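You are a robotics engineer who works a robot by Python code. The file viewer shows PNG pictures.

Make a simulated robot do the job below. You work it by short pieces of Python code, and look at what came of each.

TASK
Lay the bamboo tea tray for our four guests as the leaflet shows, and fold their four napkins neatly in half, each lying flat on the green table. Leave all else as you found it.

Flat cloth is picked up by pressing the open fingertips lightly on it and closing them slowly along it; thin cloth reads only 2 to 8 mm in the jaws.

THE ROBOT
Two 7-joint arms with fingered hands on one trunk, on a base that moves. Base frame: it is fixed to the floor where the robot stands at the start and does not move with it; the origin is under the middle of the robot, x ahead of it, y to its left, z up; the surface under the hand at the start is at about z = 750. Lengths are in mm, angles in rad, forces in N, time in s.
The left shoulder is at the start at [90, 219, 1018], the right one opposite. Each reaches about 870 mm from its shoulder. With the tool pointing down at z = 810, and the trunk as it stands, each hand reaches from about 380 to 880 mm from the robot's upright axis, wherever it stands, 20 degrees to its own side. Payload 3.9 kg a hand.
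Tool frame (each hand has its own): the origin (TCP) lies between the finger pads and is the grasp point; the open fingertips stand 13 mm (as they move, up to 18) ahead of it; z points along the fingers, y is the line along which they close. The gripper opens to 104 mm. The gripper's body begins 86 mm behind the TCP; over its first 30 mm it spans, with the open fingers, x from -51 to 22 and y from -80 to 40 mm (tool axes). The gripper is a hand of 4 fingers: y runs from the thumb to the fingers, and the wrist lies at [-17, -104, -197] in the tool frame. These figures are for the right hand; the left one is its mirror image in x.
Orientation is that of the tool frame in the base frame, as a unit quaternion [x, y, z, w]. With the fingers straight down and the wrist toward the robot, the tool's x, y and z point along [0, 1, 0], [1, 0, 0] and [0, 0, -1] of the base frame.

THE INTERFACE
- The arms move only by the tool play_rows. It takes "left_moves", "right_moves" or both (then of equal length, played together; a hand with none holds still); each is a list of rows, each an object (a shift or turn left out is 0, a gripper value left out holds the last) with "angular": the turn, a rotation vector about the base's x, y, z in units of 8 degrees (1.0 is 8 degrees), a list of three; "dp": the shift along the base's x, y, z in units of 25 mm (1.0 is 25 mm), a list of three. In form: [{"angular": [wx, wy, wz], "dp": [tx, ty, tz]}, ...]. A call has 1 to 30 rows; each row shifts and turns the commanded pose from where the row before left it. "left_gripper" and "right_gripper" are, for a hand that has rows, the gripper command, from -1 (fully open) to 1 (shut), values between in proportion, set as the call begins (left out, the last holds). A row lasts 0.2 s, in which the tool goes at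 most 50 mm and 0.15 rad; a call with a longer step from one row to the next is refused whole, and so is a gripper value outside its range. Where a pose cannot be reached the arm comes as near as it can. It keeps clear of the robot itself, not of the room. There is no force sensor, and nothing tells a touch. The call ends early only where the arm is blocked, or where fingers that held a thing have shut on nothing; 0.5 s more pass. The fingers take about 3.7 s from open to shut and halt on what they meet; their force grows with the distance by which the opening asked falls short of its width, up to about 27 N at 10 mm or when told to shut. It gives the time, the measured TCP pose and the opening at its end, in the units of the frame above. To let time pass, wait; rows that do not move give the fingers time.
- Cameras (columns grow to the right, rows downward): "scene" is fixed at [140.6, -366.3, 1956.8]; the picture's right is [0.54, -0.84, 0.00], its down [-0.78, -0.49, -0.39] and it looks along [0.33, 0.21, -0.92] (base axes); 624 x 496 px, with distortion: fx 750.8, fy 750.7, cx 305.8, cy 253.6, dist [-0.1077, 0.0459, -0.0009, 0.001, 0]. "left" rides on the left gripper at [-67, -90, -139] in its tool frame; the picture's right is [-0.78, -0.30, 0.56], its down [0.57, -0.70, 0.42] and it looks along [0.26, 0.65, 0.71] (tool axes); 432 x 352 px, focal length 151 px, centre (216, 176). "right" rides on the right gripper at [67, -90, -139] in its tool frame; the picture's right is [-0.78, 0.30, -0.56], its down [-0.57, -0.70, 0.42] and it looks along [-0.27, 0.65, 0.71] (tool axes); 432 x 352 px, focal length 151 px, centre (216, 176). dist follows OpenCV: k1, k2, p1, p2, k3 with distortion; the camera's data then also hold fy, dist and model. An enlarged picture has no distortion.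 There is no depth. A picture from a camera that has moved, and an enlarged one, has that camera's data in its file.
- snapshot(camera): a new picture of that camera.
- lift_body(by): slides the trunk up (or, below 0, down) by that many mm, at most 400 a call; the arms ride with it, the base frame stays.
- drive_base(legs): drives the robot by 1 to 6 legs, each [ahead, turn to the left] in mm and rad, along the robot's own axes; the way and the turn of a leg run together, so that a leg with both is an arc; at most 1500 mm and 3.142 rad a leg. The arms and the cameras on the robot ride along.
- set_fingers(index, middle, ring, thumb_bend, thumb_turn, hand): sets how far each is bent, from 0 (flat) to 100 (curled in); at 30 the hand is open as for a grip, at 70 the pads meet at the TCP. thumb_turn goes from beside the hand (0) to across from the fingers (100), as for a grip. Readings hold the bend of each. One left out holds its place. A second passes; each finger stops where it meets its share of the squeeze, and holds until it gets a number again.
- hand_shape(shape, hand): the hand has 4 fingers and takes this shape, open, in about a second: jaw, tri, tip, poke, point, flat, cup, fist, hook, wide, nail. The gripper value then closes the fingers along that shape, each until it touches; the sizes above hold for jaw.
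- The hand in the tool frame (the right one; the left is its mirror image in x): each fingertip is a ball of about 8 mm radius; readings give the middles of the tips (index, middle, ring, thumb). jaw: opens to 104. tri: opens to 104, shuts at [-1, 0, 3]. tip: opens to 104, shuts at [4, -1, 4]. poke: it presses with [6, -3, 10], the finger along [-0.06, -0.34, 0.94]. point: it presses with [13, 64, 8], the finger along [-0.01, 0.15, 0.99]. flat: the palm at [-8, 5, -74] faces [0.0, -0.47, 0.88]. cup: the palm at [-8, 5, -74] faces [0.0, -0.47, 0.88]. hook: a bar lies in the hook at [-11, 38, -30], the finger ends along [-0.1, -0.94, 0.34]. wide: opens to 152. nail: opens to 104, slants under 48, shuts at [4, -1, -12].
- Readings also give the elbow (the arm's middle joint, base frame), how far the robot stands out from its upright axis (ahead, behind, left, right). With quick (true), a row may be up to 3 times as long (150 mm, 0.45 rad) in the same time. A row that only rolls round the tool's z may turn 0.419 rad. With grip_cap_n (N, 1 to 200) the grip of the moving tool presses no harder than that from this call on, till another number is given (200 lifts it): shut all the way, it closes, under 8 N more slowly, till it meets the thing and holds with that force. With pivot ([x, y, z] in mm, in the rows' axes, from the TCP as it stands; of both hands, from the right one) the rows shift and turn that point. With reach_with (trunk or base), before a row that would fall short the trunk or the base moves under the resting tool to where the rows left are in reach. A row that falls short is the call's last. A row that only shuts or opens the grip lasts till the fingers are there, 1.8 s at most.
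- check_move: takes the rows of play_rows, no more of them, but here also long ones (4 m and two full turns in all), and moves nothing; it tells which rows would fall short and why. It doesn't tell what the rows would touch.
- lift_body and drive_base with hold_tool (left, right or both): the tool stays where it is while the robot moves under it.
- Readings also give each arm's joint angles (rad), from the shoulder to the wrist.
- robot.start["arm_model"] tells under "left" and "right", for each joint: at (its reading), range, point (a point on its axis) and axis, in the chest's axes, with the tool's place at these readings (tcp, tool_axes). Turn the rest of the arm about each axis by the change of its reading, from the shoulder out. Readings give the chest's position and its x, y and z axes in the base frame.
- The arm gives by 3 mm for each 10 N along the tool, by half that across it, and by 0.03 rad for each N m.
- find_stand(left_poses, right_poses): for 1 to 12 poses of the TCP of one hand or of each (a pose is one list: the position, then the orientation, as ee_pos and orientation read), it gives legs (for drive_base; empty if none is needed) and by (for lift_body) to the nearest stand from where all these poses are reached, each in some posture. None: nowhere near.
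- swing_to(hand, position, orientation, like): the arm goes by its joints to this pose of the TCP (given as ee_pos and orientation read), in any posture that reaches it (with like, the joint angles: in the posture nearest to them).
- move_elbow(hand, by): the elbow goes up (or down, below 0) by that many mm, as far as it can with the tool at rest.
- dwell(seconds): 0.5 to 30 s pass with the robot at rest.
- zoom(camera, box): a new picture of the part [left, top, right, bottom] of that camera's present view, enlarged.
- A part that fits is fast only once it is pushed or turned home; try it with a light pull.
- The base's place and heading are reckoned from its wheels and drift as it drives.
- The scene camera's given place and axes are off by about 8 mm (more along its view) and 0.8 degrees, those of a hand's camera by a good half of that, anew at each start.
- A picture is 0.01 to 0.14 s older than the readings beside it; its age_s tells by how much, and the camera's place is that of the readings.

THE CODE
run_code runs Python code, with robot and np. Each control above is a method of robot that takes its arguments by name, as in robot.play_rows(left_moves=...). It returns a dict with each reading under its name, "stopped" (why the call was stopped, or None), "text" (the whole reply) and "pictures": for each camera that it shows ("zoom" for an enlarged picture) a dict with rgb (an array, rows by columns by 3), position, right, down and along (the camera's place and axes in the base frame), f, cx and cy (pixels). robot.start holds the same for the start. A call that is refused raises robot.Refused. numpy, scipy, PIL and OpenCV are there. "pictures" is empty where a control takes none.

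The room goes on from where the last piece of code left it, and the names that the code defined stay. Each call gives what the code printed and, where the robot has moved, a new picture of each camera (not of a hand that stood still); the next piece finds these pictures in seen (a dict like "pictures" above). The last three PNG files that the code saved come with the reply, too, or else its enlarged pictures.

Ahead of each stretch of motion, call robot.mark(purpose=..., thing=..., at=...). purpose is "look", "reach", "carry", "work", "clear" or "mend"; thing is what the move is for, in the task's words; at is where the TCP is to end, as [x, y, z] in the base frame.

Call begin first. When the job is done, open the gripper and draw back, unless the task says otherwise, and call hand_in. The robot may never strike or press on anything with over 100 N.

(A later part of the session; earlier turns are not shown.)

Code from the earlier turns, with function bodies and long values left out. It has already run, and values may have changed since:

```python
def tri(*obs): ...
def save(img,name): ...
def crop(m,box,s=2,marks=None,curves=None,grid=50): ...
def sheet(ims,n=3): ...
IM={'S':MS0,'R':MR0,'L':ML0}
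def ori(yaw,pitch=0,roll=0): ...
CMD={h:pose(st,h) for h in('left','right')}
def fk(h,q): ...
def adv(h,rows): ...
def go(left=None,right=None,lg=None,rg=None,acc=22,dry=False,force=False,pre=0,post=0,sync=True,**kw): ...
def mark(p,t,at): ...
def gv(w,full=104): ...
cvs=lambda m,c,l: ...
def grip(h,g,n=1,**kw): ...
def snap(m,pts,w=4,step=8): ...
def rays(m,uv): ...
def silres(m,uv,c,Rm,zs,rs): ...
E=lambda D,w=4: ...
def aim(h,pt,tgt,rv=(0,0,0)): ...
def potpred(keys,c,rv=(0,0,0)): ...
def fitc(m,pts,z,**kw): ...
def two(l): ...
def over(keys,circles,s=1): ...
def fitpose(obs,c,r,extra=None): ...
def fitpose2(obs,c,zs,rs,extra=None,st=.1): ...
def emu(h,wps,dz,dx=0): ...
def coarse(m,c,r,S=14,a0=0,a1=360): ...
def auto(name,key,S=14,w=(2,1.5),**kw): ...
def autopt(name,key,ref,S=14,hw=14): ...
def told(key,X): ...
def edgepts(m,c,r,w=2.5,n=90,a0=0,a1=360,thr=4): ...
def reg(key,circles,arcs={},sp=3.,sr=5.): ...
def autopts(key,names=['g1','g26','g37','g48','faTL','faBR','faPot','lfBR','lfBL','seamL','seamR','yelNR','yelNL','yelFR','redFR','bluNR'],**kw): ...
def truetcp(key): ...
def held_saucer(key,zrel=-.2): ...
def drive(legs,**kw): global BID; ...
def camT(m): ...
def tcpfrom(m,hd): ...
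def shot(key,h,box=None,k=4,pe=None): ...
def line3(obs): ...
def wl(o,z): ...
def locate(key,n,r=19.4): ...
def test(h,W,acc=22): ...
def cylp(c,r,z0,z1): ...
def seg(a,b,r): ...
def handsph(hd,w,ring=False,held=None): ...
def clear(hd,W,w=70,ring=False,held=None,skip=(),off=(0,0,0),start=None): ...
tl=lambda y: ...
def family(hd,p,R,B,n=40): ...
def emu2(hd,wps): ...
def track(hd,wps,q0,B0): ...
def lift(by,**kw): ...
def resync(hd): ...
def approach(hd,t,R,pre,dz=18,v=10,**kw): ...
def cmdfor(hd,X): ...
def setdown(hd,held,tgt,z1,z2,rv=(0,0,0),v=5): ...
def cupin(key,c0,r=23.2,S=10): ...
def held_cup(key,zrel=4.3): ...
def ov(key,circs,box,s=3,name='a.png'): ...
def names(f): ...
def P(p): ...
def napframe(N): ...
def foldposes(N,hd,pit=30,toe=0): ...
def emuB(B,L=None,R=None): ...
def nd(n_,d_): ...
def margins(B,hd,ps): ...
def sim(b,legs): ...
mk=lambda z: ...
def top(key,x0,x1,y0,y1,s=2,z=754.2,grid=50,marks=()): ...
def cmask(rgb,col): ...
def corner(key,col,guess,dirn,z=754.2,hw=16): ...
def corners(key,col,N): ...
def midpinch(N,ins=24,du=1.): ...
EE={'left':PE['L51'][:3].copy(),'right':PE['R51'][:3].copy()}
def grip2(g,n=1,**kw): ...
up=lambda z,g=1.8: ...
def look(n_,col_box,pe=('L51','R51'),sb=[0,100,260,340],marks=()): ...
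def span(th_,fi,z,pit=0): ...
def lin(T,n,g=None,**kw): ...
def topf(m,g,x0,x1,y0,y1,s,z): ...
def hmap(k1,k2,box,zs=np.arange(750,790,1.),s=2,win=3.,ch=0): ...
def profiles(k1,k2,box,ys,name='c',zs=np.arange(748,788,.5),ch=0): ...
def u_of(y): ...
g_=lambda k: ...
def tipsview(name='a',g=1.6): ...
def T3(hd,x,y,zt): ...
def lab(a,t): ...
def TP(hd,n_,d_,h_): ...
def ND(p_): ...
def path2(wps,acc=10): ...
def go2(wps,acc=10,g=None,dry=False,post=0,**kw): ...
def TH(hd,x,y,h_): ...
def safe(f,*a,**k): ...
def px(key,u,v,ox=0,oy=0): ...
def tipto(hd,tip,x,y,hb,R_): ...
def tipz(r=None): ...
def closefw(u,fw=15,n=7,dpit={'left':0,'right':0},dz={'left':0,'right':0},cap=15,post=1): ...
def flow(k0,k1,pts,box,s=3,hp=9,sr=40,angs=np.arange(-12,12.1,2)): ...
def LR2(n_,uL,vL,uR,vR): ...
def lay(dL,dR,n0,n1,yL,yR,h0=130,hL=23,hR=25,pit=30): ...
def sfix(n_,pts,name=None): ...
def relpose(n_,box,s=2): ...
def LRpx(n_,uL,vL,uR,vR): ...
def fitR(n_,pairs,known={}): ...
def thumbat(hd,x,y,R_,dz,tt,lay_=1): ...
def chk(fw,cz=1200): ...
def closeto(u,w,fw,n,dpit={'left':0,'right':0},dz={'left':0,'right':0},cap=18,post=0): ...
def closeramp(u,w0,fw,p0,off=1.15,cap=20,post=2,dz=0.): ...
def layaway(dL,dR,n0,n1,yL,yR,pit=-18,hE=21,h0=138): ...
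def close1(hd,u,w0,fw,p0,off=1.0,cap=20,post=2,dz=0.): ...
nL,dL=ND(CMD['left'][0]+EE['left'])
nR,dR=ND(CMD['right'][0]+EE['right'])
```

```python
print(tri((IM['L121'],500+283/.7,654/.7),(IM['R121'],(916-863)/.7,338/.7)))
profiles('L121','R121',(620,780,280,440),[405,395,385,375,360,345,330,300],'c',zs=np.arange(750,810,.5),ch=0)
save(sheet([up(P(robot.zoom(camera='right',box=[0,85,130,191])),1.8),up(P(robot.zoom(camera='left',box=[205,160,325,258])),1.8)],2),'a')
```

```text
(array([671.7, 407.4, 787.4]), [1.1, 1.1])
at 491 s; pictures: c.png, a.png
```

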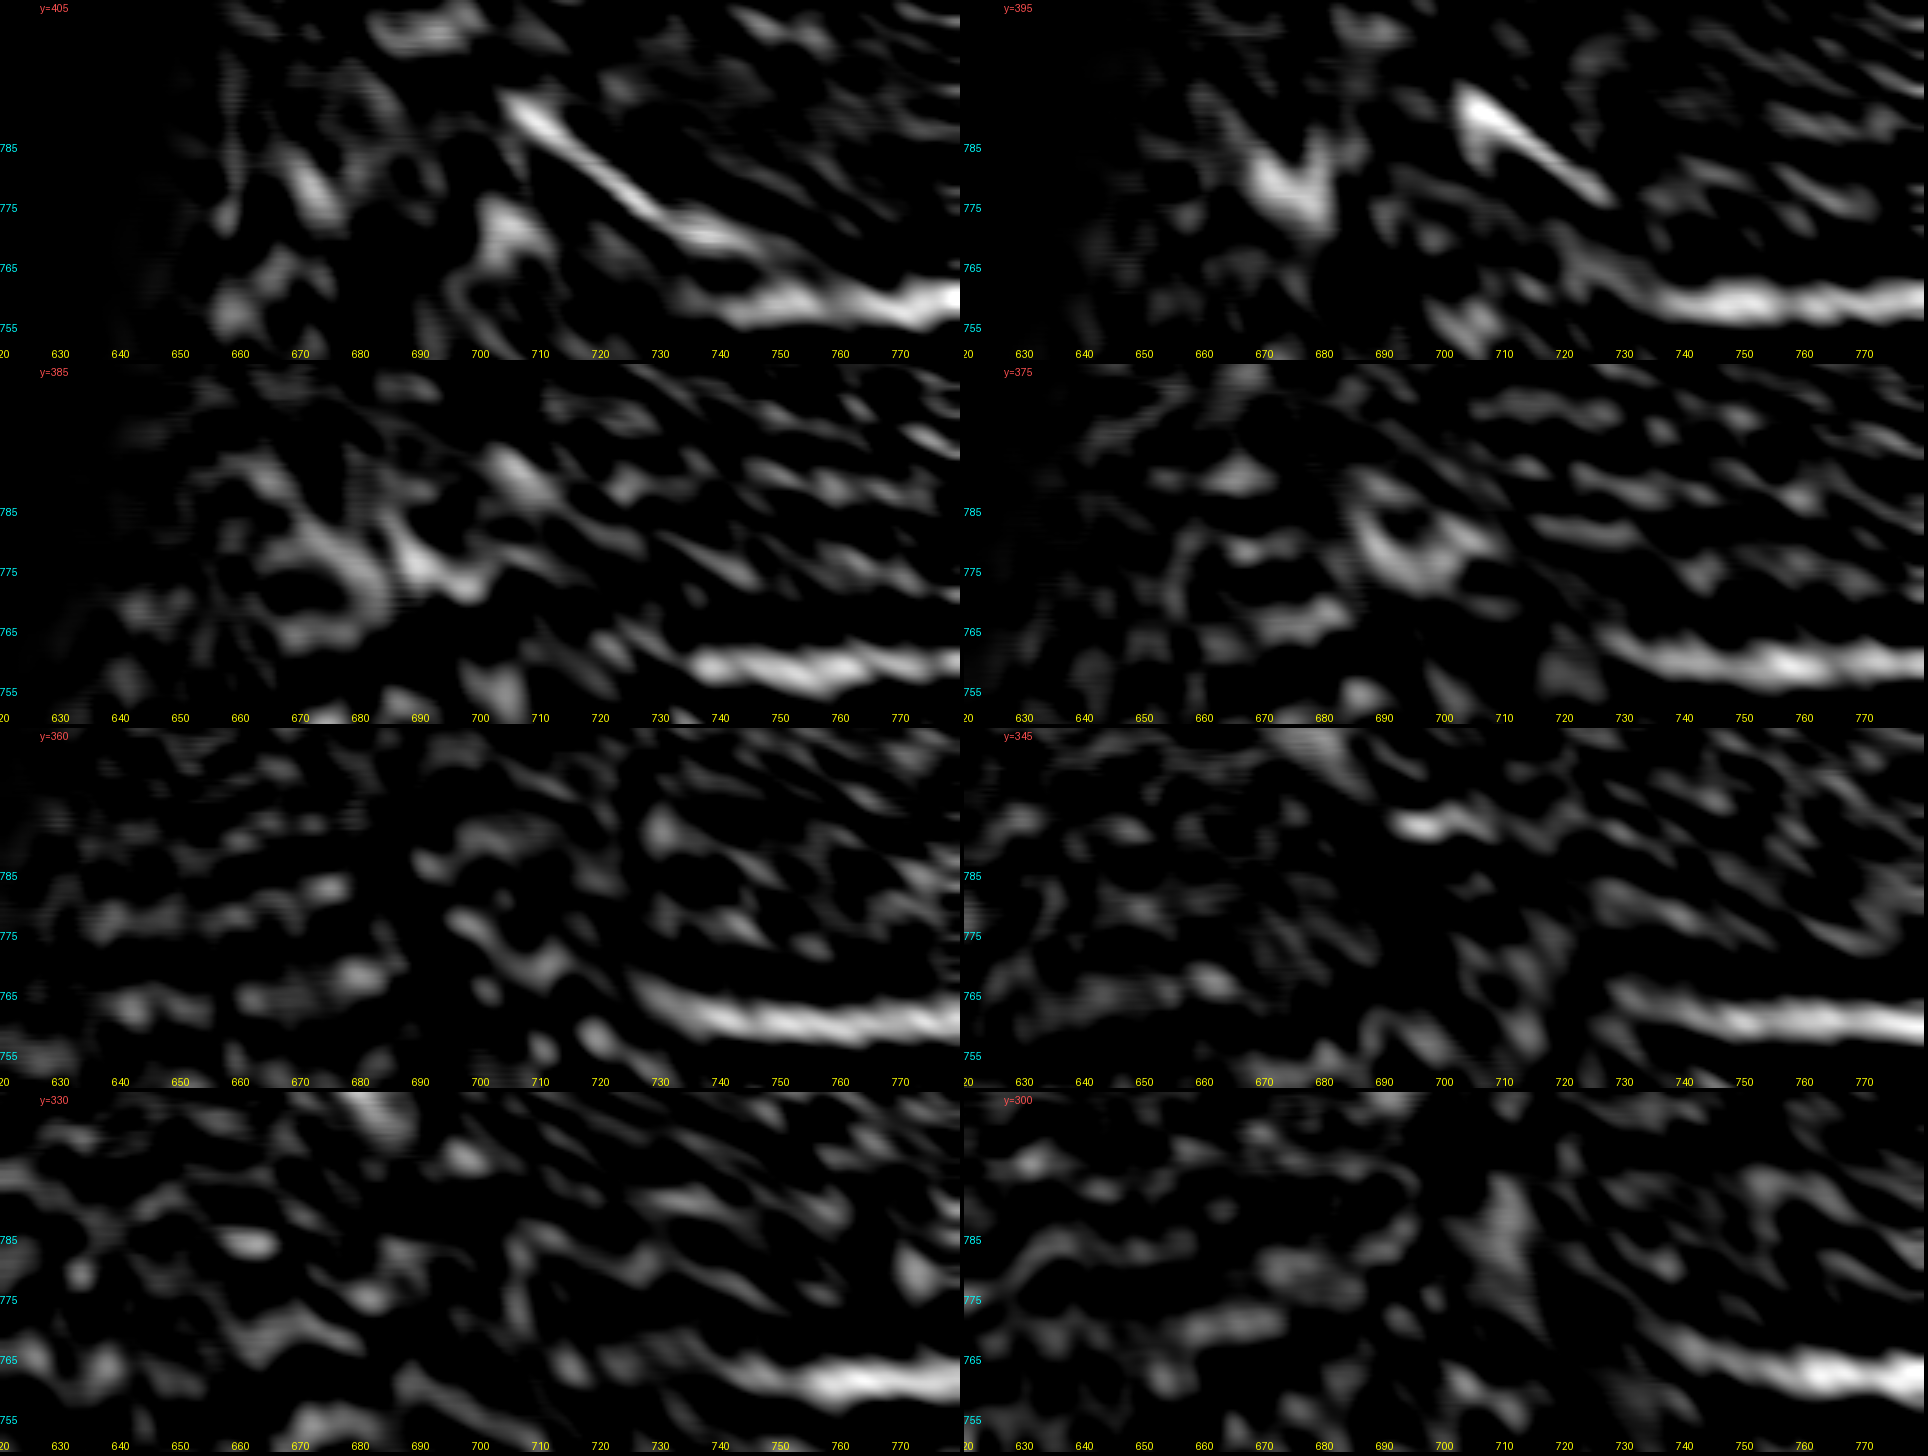

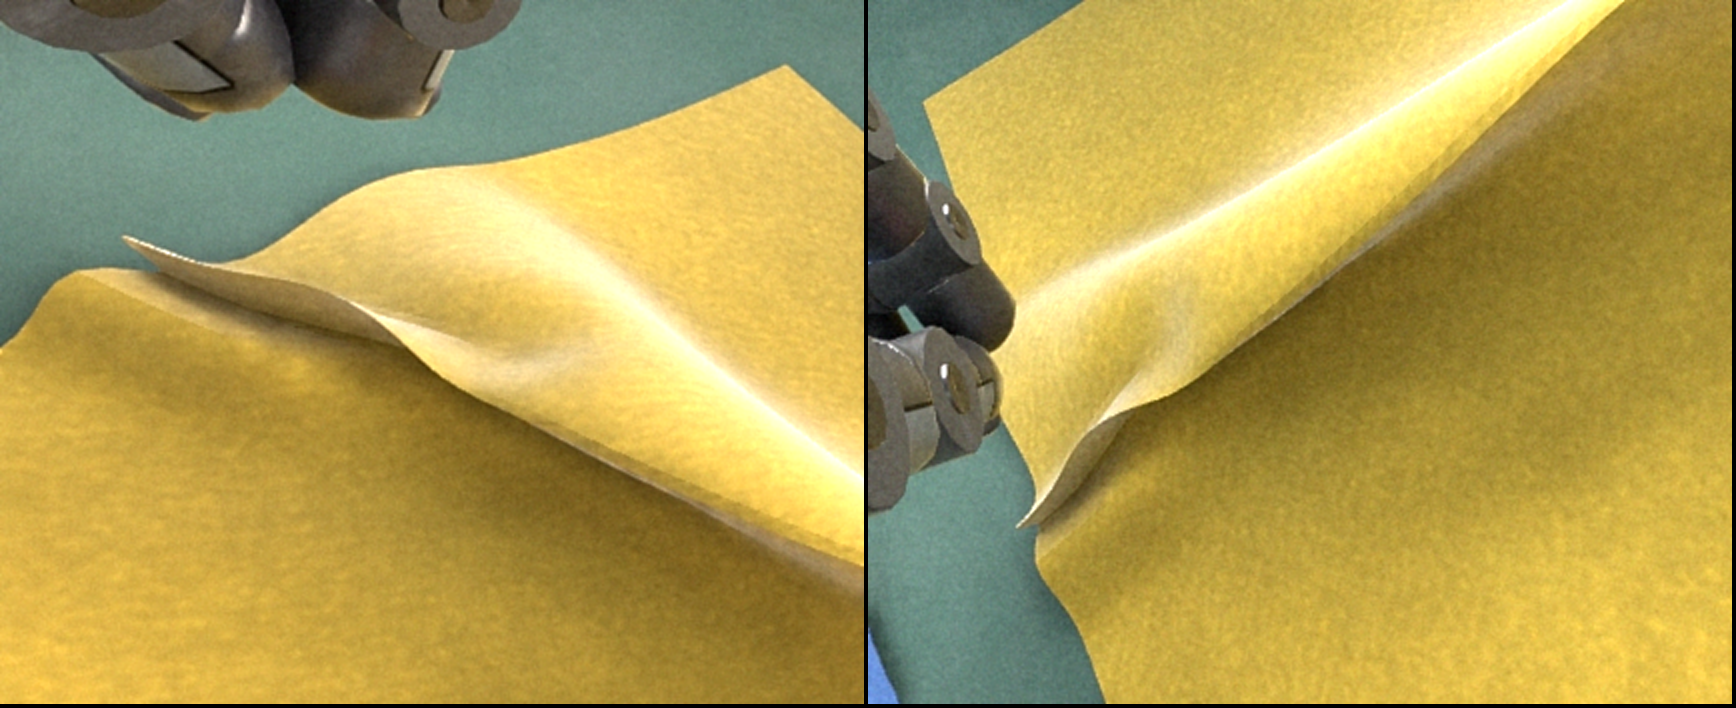

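```python
RYL=ori(11,-.3)
WL=[(T3('left',691,391,803),RYL,7,4),(T3('left',693,391.5,772),RYL,8,3),(T3('left',699,392.5,765.6),RYL,3,0)]
mark('mend','yellow napkin',WL[-1][0].tolist())
safe(lambda:go(left=WL,lg=gv(50),pre=3))
tipz()
save(sheet([up(P(robot.zoom(camera='right',box=[0,85,130,191])),1.8),up(P(robot.zoom(camera='left',box=[175,160,295,258])),1.8)],2),'a')
```

```text
14 rows
t=495.1 stopped=None
 left [708.8 397.6 765. ] yaw 10.8 err [ 0.2  1.5 -0.6] rot [-5. -3. -3.] gap 49.6 bend [ 50.  51.  95.  51. 100.] elbow [ 324.  595. 1027.] q [0.88, 0.23, -1.18, 1.1, 0.3, -1.05, 1.27]
 right [727.8 216.8 825.2] yaw 10.9 err [ 1.4  0.2 -0.5] rot [ 3. -2. -2.] gap 0.0 bend [ 71.  73. 100.  66. 100.] elbow [ 377.  -61. 1094.] q [0.74, 0.99, -1.12, 1.68, 0.51, -0.87, 1.13] 
 base [47.4, 318.1, 0.172] chest [53.8, 318.5, 1200.8]
left tips(index,middle,thumb) true [[733.6, 390.1, 763.2], [730.0, 410.8, 762.6], [665.1, 388.4, 763.5]]
right tips(index,middle,thumb) true [[716.0, 219.3, 822.8], [716.6, 201.0, 823.2], [706.6, 210.4, 822.8]]
at 495 s; pictures: scene, left, a.png
```

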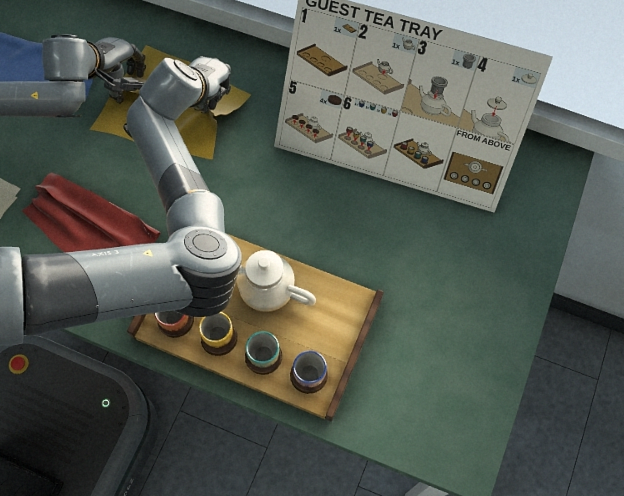

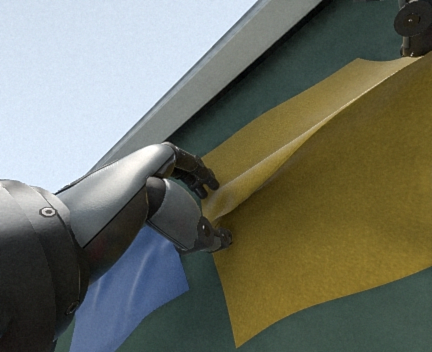

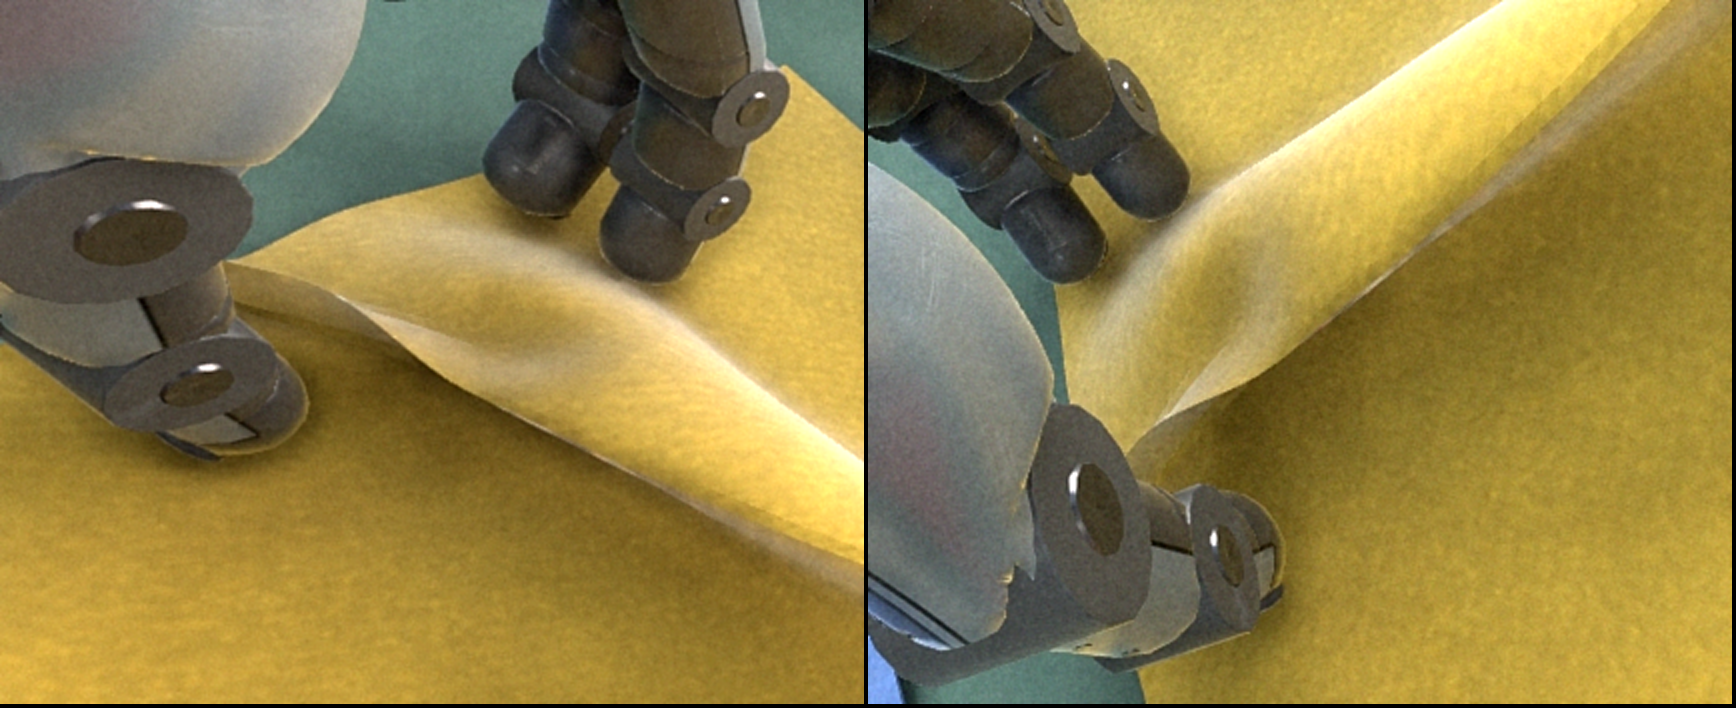

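```python
close1('left',u_of(11),50,-2,-.3,off=0.5,cap=22,post=2,dz=0.3)
save(sheet([up(P(robot.zoom(camera='right',box=[0,85,130,191])),1.8),up(P(robot.zoom(camera='left',box=[175,160,295,258])),1.8)],2),'a')
```

```text
t=497.8 stopped=None
 left [707.  396.8 765.4] yaw 10.9 err [ 0.4  1.1 -0.5] rot [-0. -0. -2.] gap 0.0 bend [ 70.  71.  98.  70. 100.] elbow [ 321.  598. 1024.] q [0.86, 0.24, -1.19, 1.13, 0.24, -1.05, 1.31]
 right [727.8 216.9 825.2] yaw 10.9 err [ 1.4  0.3 -0.5] rot [ 3. -2. -2.] gap 0.0 bend [ 71.  73. 100.  66. 100.] elbow [ 377.  -60. 1094.] q [0.74, 0.99, -1.12, 1.68, 0.51, -0.87, 1.13] 
 base [47.4, 318.1, 0.172] chest [53.7, 318.5, 1200.8]
left tips(index,middle,thumb) true [[703.7, 387.3, 761.9], [697.8, 404.0, 762.3], [689.1, 391.5, 762.9]]
right tips(index,middle,thumb) true [[716.0, 219.4, 822.8], [716.6, 201.1, 823.2], [706.6, 210.5, 822.8]]
at 498 s; pictures: scene, left, a.png
```

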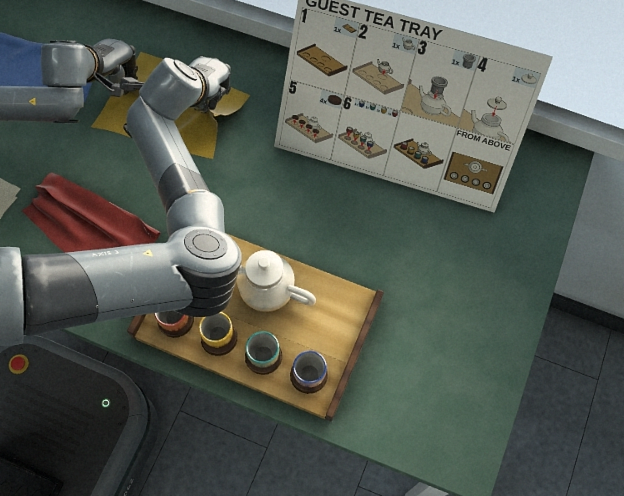

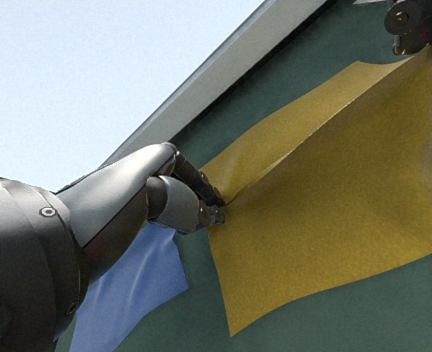

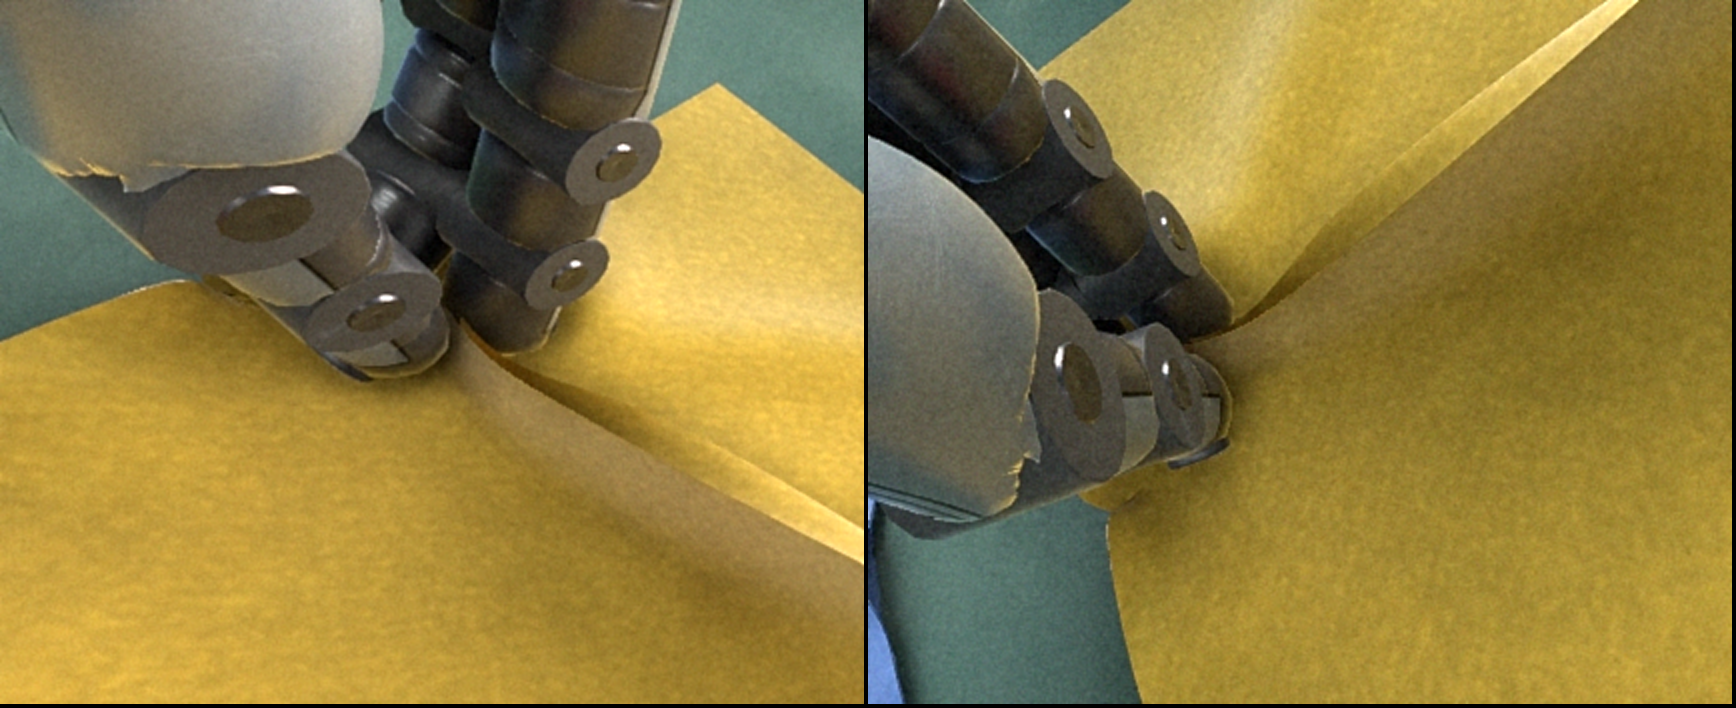

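```python
nL,dL=ND(CMD['left'][0]+EE['left']);nR,dR=ND(CMD['right'][0]+EE['right']);print(nL,dL,nR,dR)
mark('work','yellow napkin',TP('left',745,dL+4,72).tolist())
safe(lambda:go(left=[(TP('left',nL-2,dL+1,35),ori(11,2),8,8),(TP('left',745,dL+4,72),ori(11,2),12,0)]))
look(122,(520,880,130,490),pe=('L92','R92'),sb=[50,20,290,210])
```

```text
753.2195500375192 268.8444898330935 743.0297522642461 88.52134342109832
6 rows
t=499.8 stopped=None
 left [698.  399.3 824.3] yaw 10.9 err [ 0.1  1.  -0.2] rot [-1.  1. -2.] gap 0.0 bend [ 70.  71. 100.  70. 100.] elbow [ 323.  624. 1035.] q [0.88, 0.33, -1.14, 1.35, 0.29, -1.2, 1.28]
 right [727.8 216.7 825.3] yaw 10.9 err [ 1.4  0.1 -0.4] rot [ 3. -2. -2.] gap 0.0 bend [ 71.  73. 100.  66. 100.] elbow [ 377.  -61. 1094.] q [0.74, 0.99, -1.12, 1.69, 0.52, -0.87, 1.13] 
 base [47.4, 318.1, 0.172] chest [53.7, 318.5, 1200.8]
at 501 s; pictures: scene, left, a.png, b.png
```

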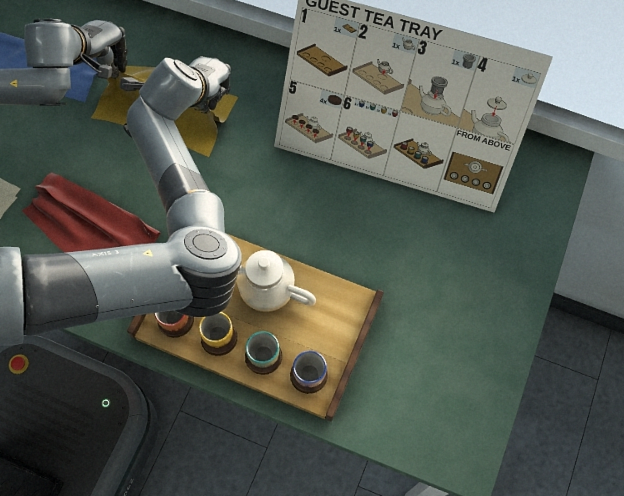

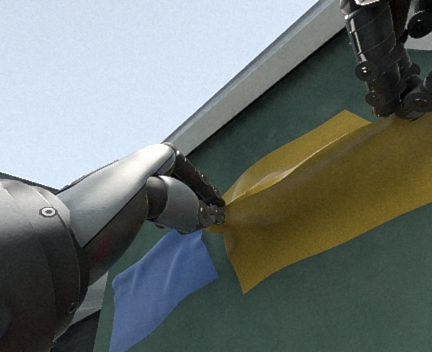

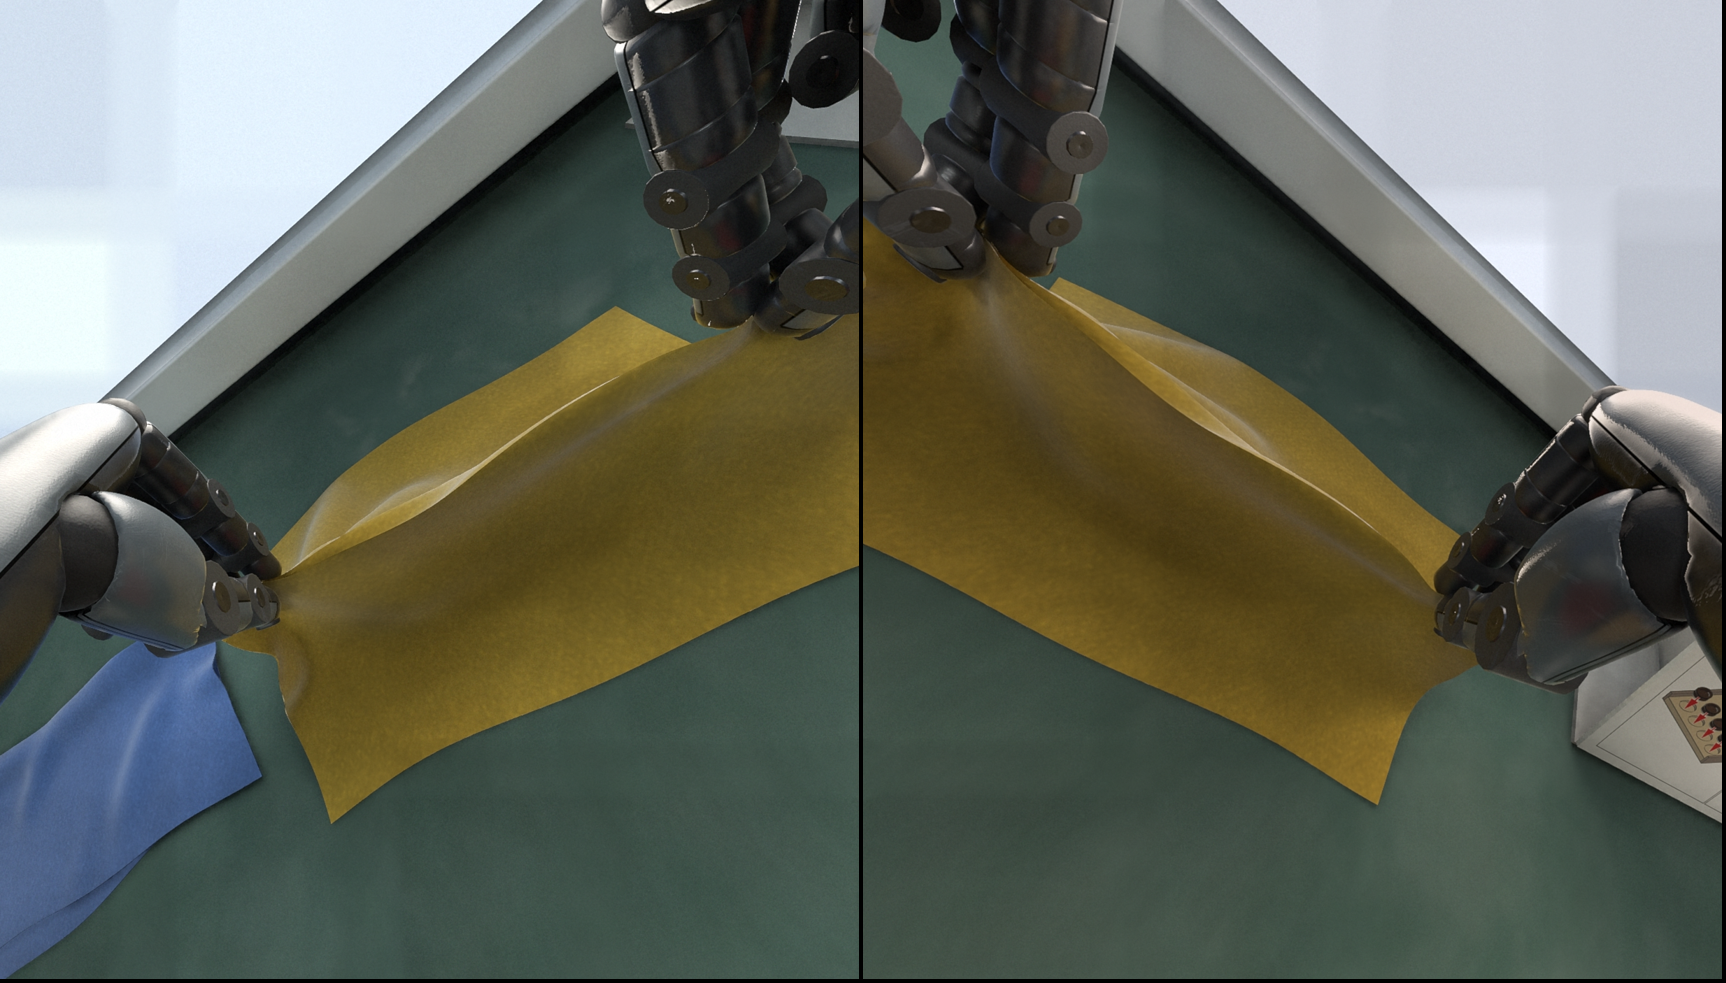

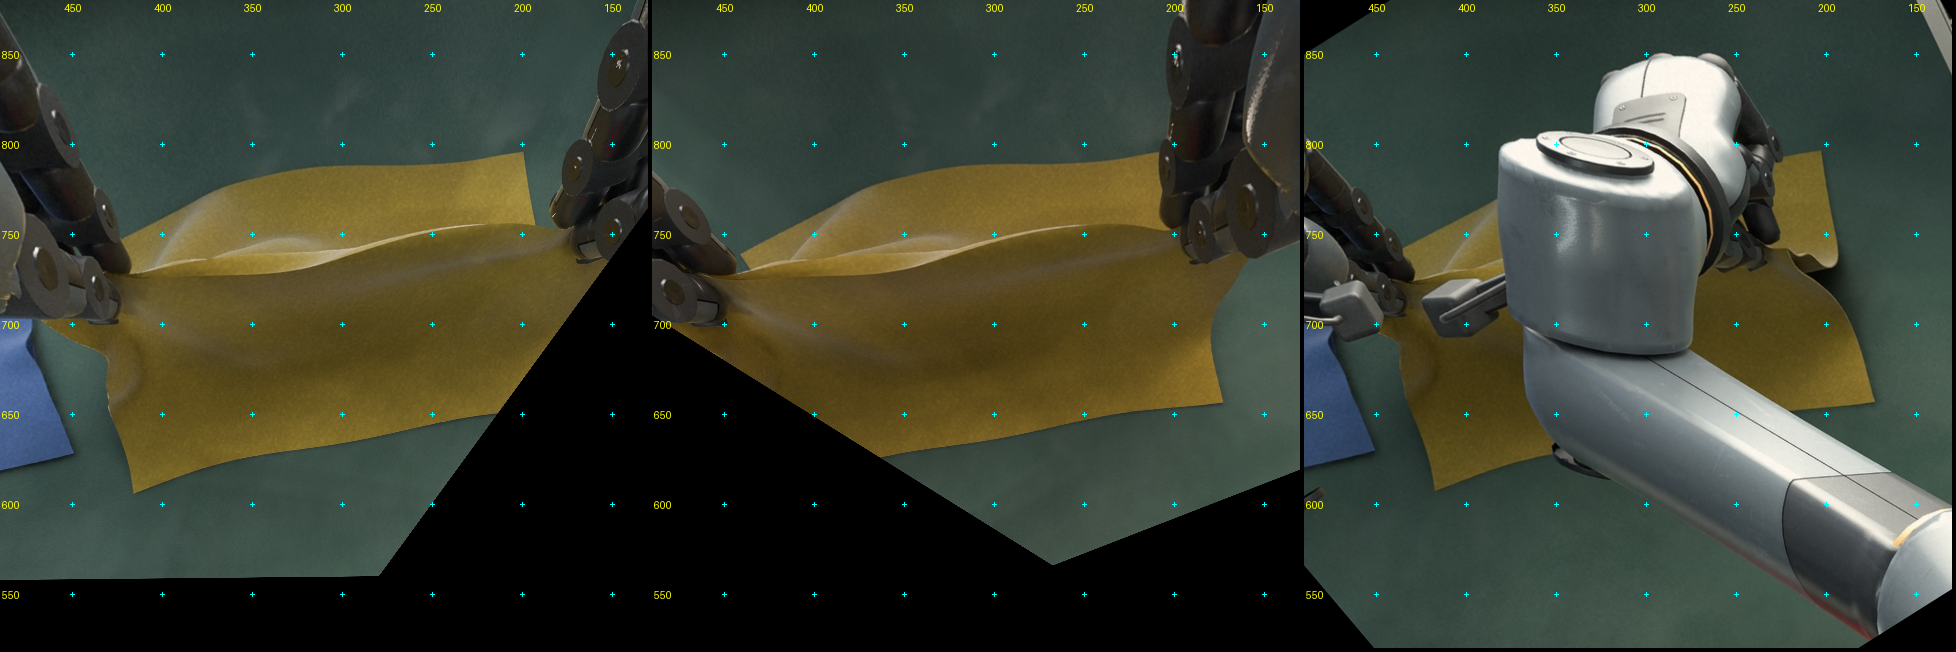

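```python
w1=[(TP('left',765,273,122),ori(11,2),TP('right',765,87,122),ori(11,2),14,15),(TP('left',818,273,155),ori(11,2),TP('right',818,87,155),ori(11,2),14,0)]
go2(w1,dry=True)
mark('work','yellow napkin',w1[-1][2].tolist())
safe(go2,w1)
look(123,(560,920,130,490),pe=('L92','R92'),sb=[50,20,290,210])
save(up(P(robot.zoom(camera='scene',box=[130,20,280,140])),1.8),'c')
```

```text
10 rows; hand distance 184.3..186.0 
10 rows; hand distance 184.3..186.0 
t=503.5 stopped=None
 left [770.1 412.4 906.4] yaw 10.9 err [ 0.3  1.7 -1.1] rot [ 2.  4. -2.] gap 0.0 bend [ 70.  71. 100.  70. 100.] elbow [ 363.  596. 1090.] q [1.1, 0.27, -1.05, 1.12, 0.48, -1.19, 1.11]
 right [801.4 227.7 908.3] yaw 10.9 err [ 0.8 -0.  -0.4] rot [ 3. -2. -2.] gap 0.0 bend [ 71.  73. 100.  66. 100.] elbow [ 418.  -25. 1129.] q [0.97, 0.92, -1.09, 1.49, 0.78, -0.94, 0.92] 
 base [47.4, 318.1, 0.172] chest [54.0, 318.5, 1201.4]
at 511 s; pictures: scene, right, left, a.png, b.png, c.png
```

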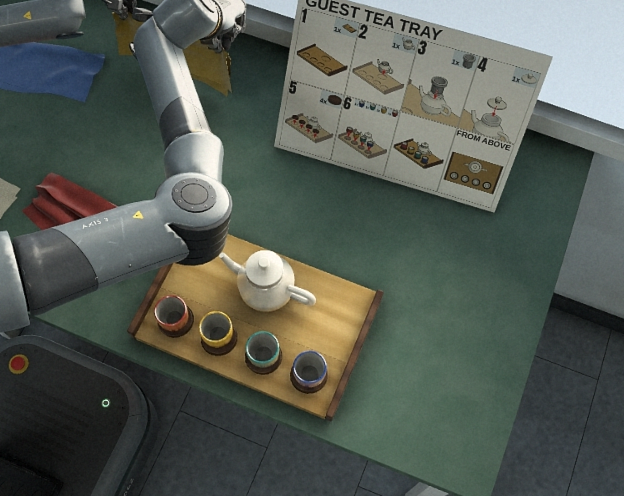

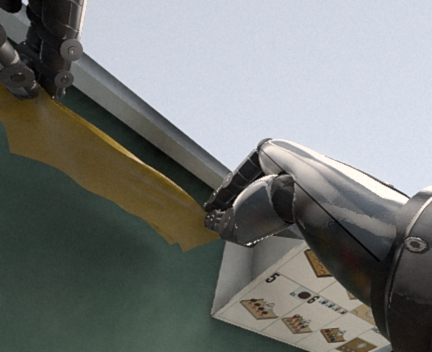

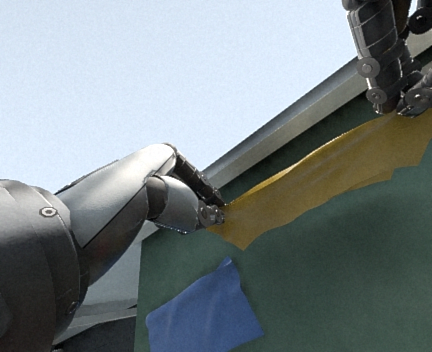

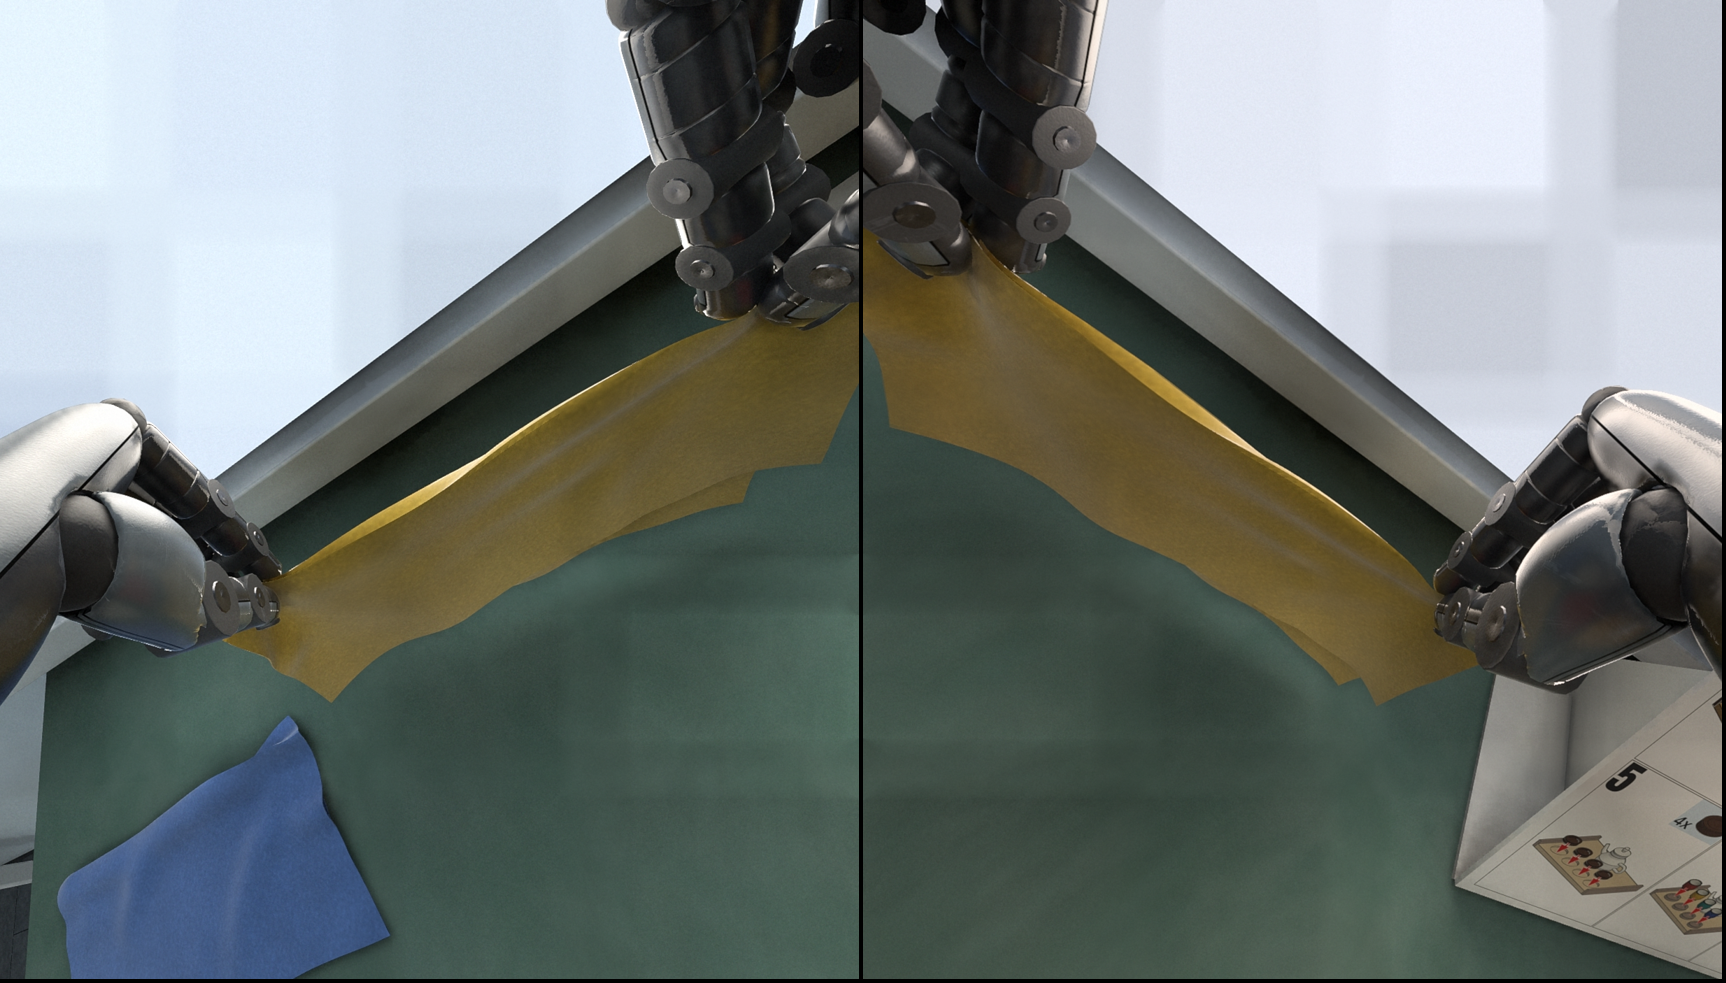

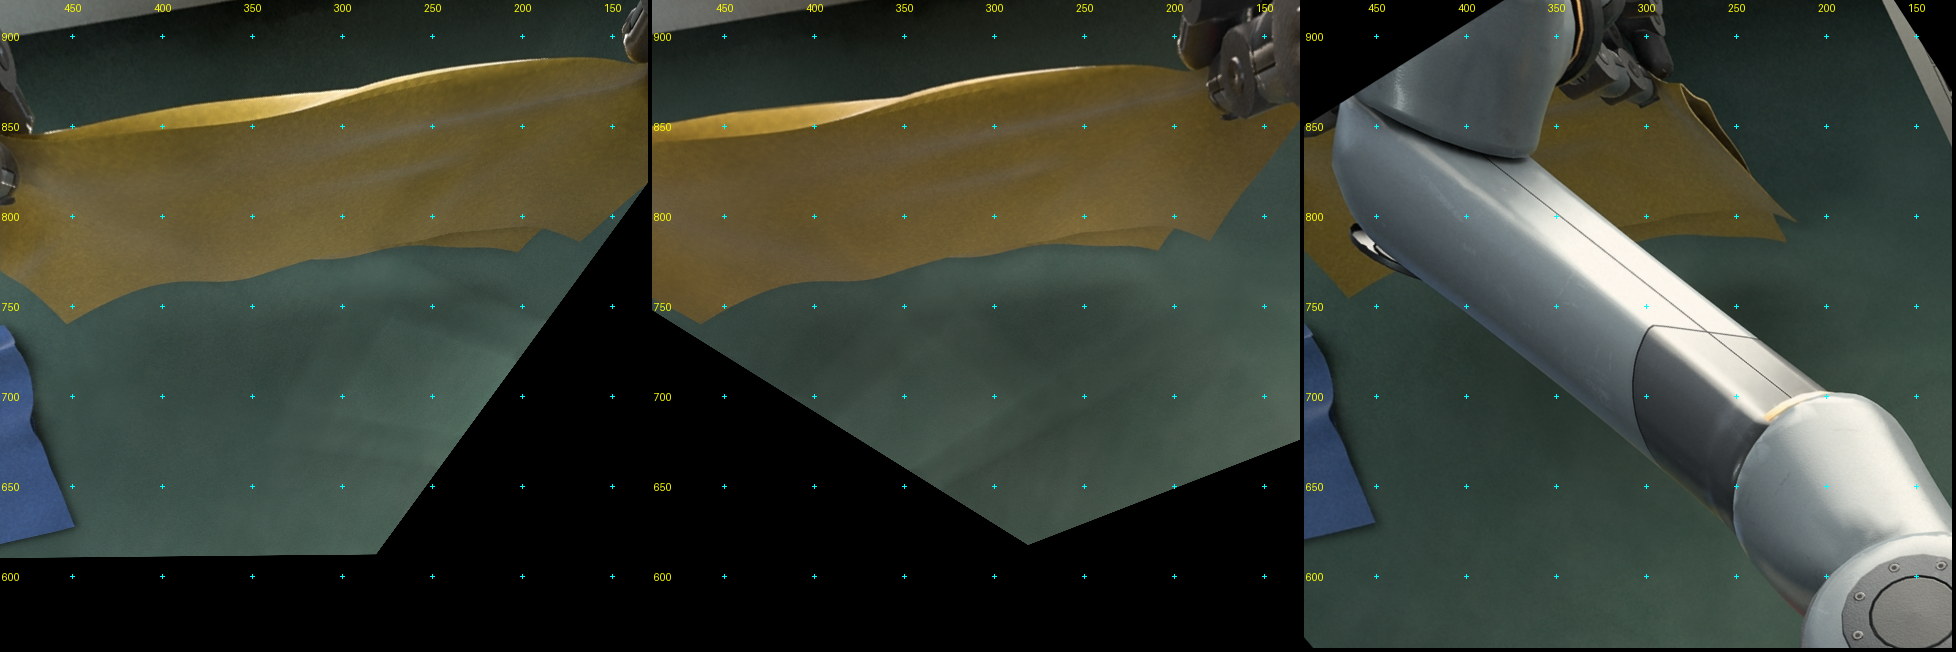

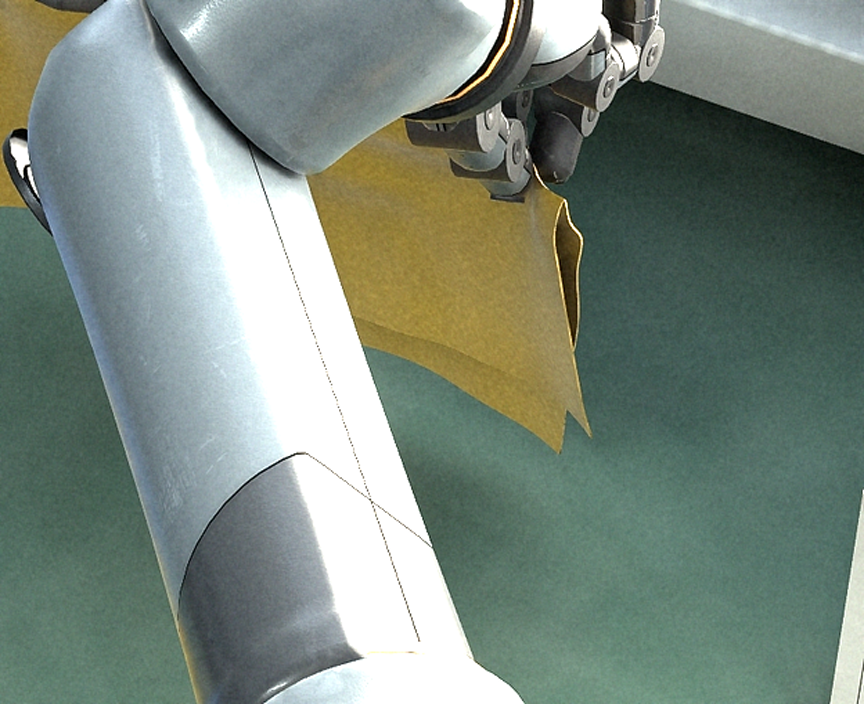

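```python
def t2(k,a,b): 
    X,e=tri((IM['L%d'%k],500+a[0]/.7,a[1]/.7),(IM['R%d'%k],(b[0]-863)/.7,b[1]/.7));return X.round(0),ND(X).round(0),e
print('NR',t2(123,(823,462),(1379,705)));print('FR',t2(123,(744,502),(1339,684)));print('NL',t2(123,(331,702),(891,428)))
z=P(robot.zoom(camera='scene',box=[130,20,280,140]));hh,ww=z['rgb'].shape[:2]
X,e=tri((IM['R123'],(1379-863)/.7,705/.7),(z,590/864*ww,436/704*hh));print(X,ND(X),e)
X,e=tri((IM['R123'],(1339-863)/.7,684/.7),(z,560/864*ww,452/704*hh));print(X,ND(X),e)
S=IM['S123']
save(crop(S,[150,0,500,250],2.5),'c')
```

```text
NR (array([785., 188., 770.]), array([805.,  53.]), [1.0, 1.0])
FR (array([785., 212., 752.]), array([809.,  77.]), [0.9, 0.9])
NL (array([734., 430., 814.]), array([796., 300.]), [0.5, 0.5])
[773.5 195.2 786.6] [795.4  61.8] [6.5, 6.5]
[778.8 215.1 754.9] [804.   80.5] [5.9, 5.9]
at 514 s; pictures: c.png
```

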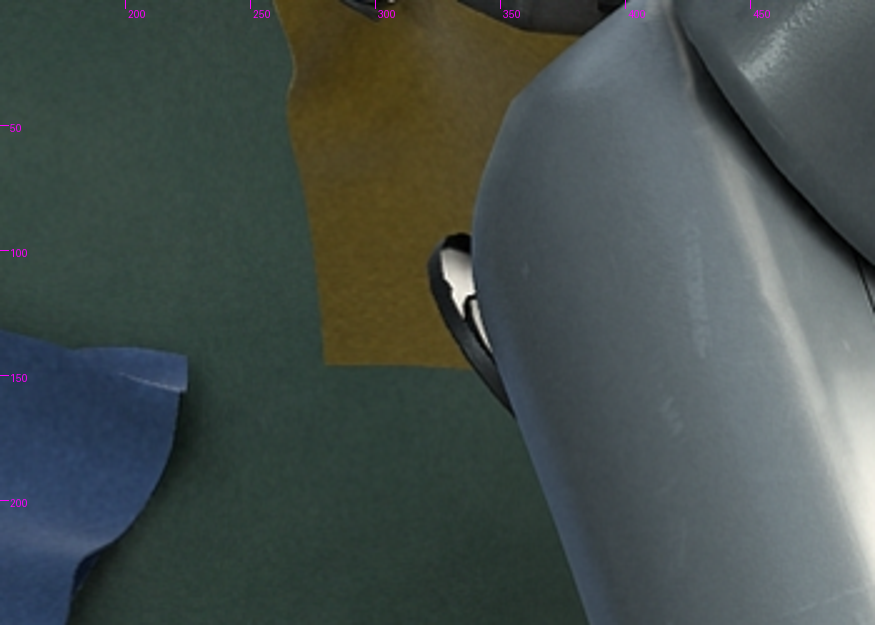

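```python
w=lay(273,87,812,700,11,11,h0=134,hL=23,hR=25,pit=30)
go2(w,dry=True)
mark('work','yellow napkin',w[-1][2].tolist())
safe(go2,w)
look(124,(560,920,130,490),pe=('L92','R92'),sb=[50,20,290,210])
save(up(P(robot.zoom(camera='scene',box=[130,50,280,170])),1.8),'c')
```

```text
17 rows; hand distance 186.0..186.0 
17 rows; hand distance 186.0..186.0 
t=520.0 stopped=None
 left [653.7 392.3 775. ] yaw 11.2 err [ 0.2  1.5 -0.5] rot [ 1. -2.  3.] gap 0.0 bend [ 69.  71. 100.  70. 100.] elbow [267. 639. 987.] q [0.66, 0.37, -1.37, 1.35, -0.53, -1.13, 1.83]
 right [685.6 207.5 778.3] yaw 11.1 err [ 1.3 -0.3 -0.4] rot [-1.  2.  1.] gap 0.0 bend [ 71.  73. 100.  66. 100.] elbow [ 270.  -74. 1004.] q [0.21, 0.85, -0.88, 1.61, -0.72, -0.61, 1.76] 
 base [47.4, 318.1, 0.172] chest [53.8, 318.5, 1201.5]
at 520 s; pictures: scene, right, left, a.png, b.png, c.png
```

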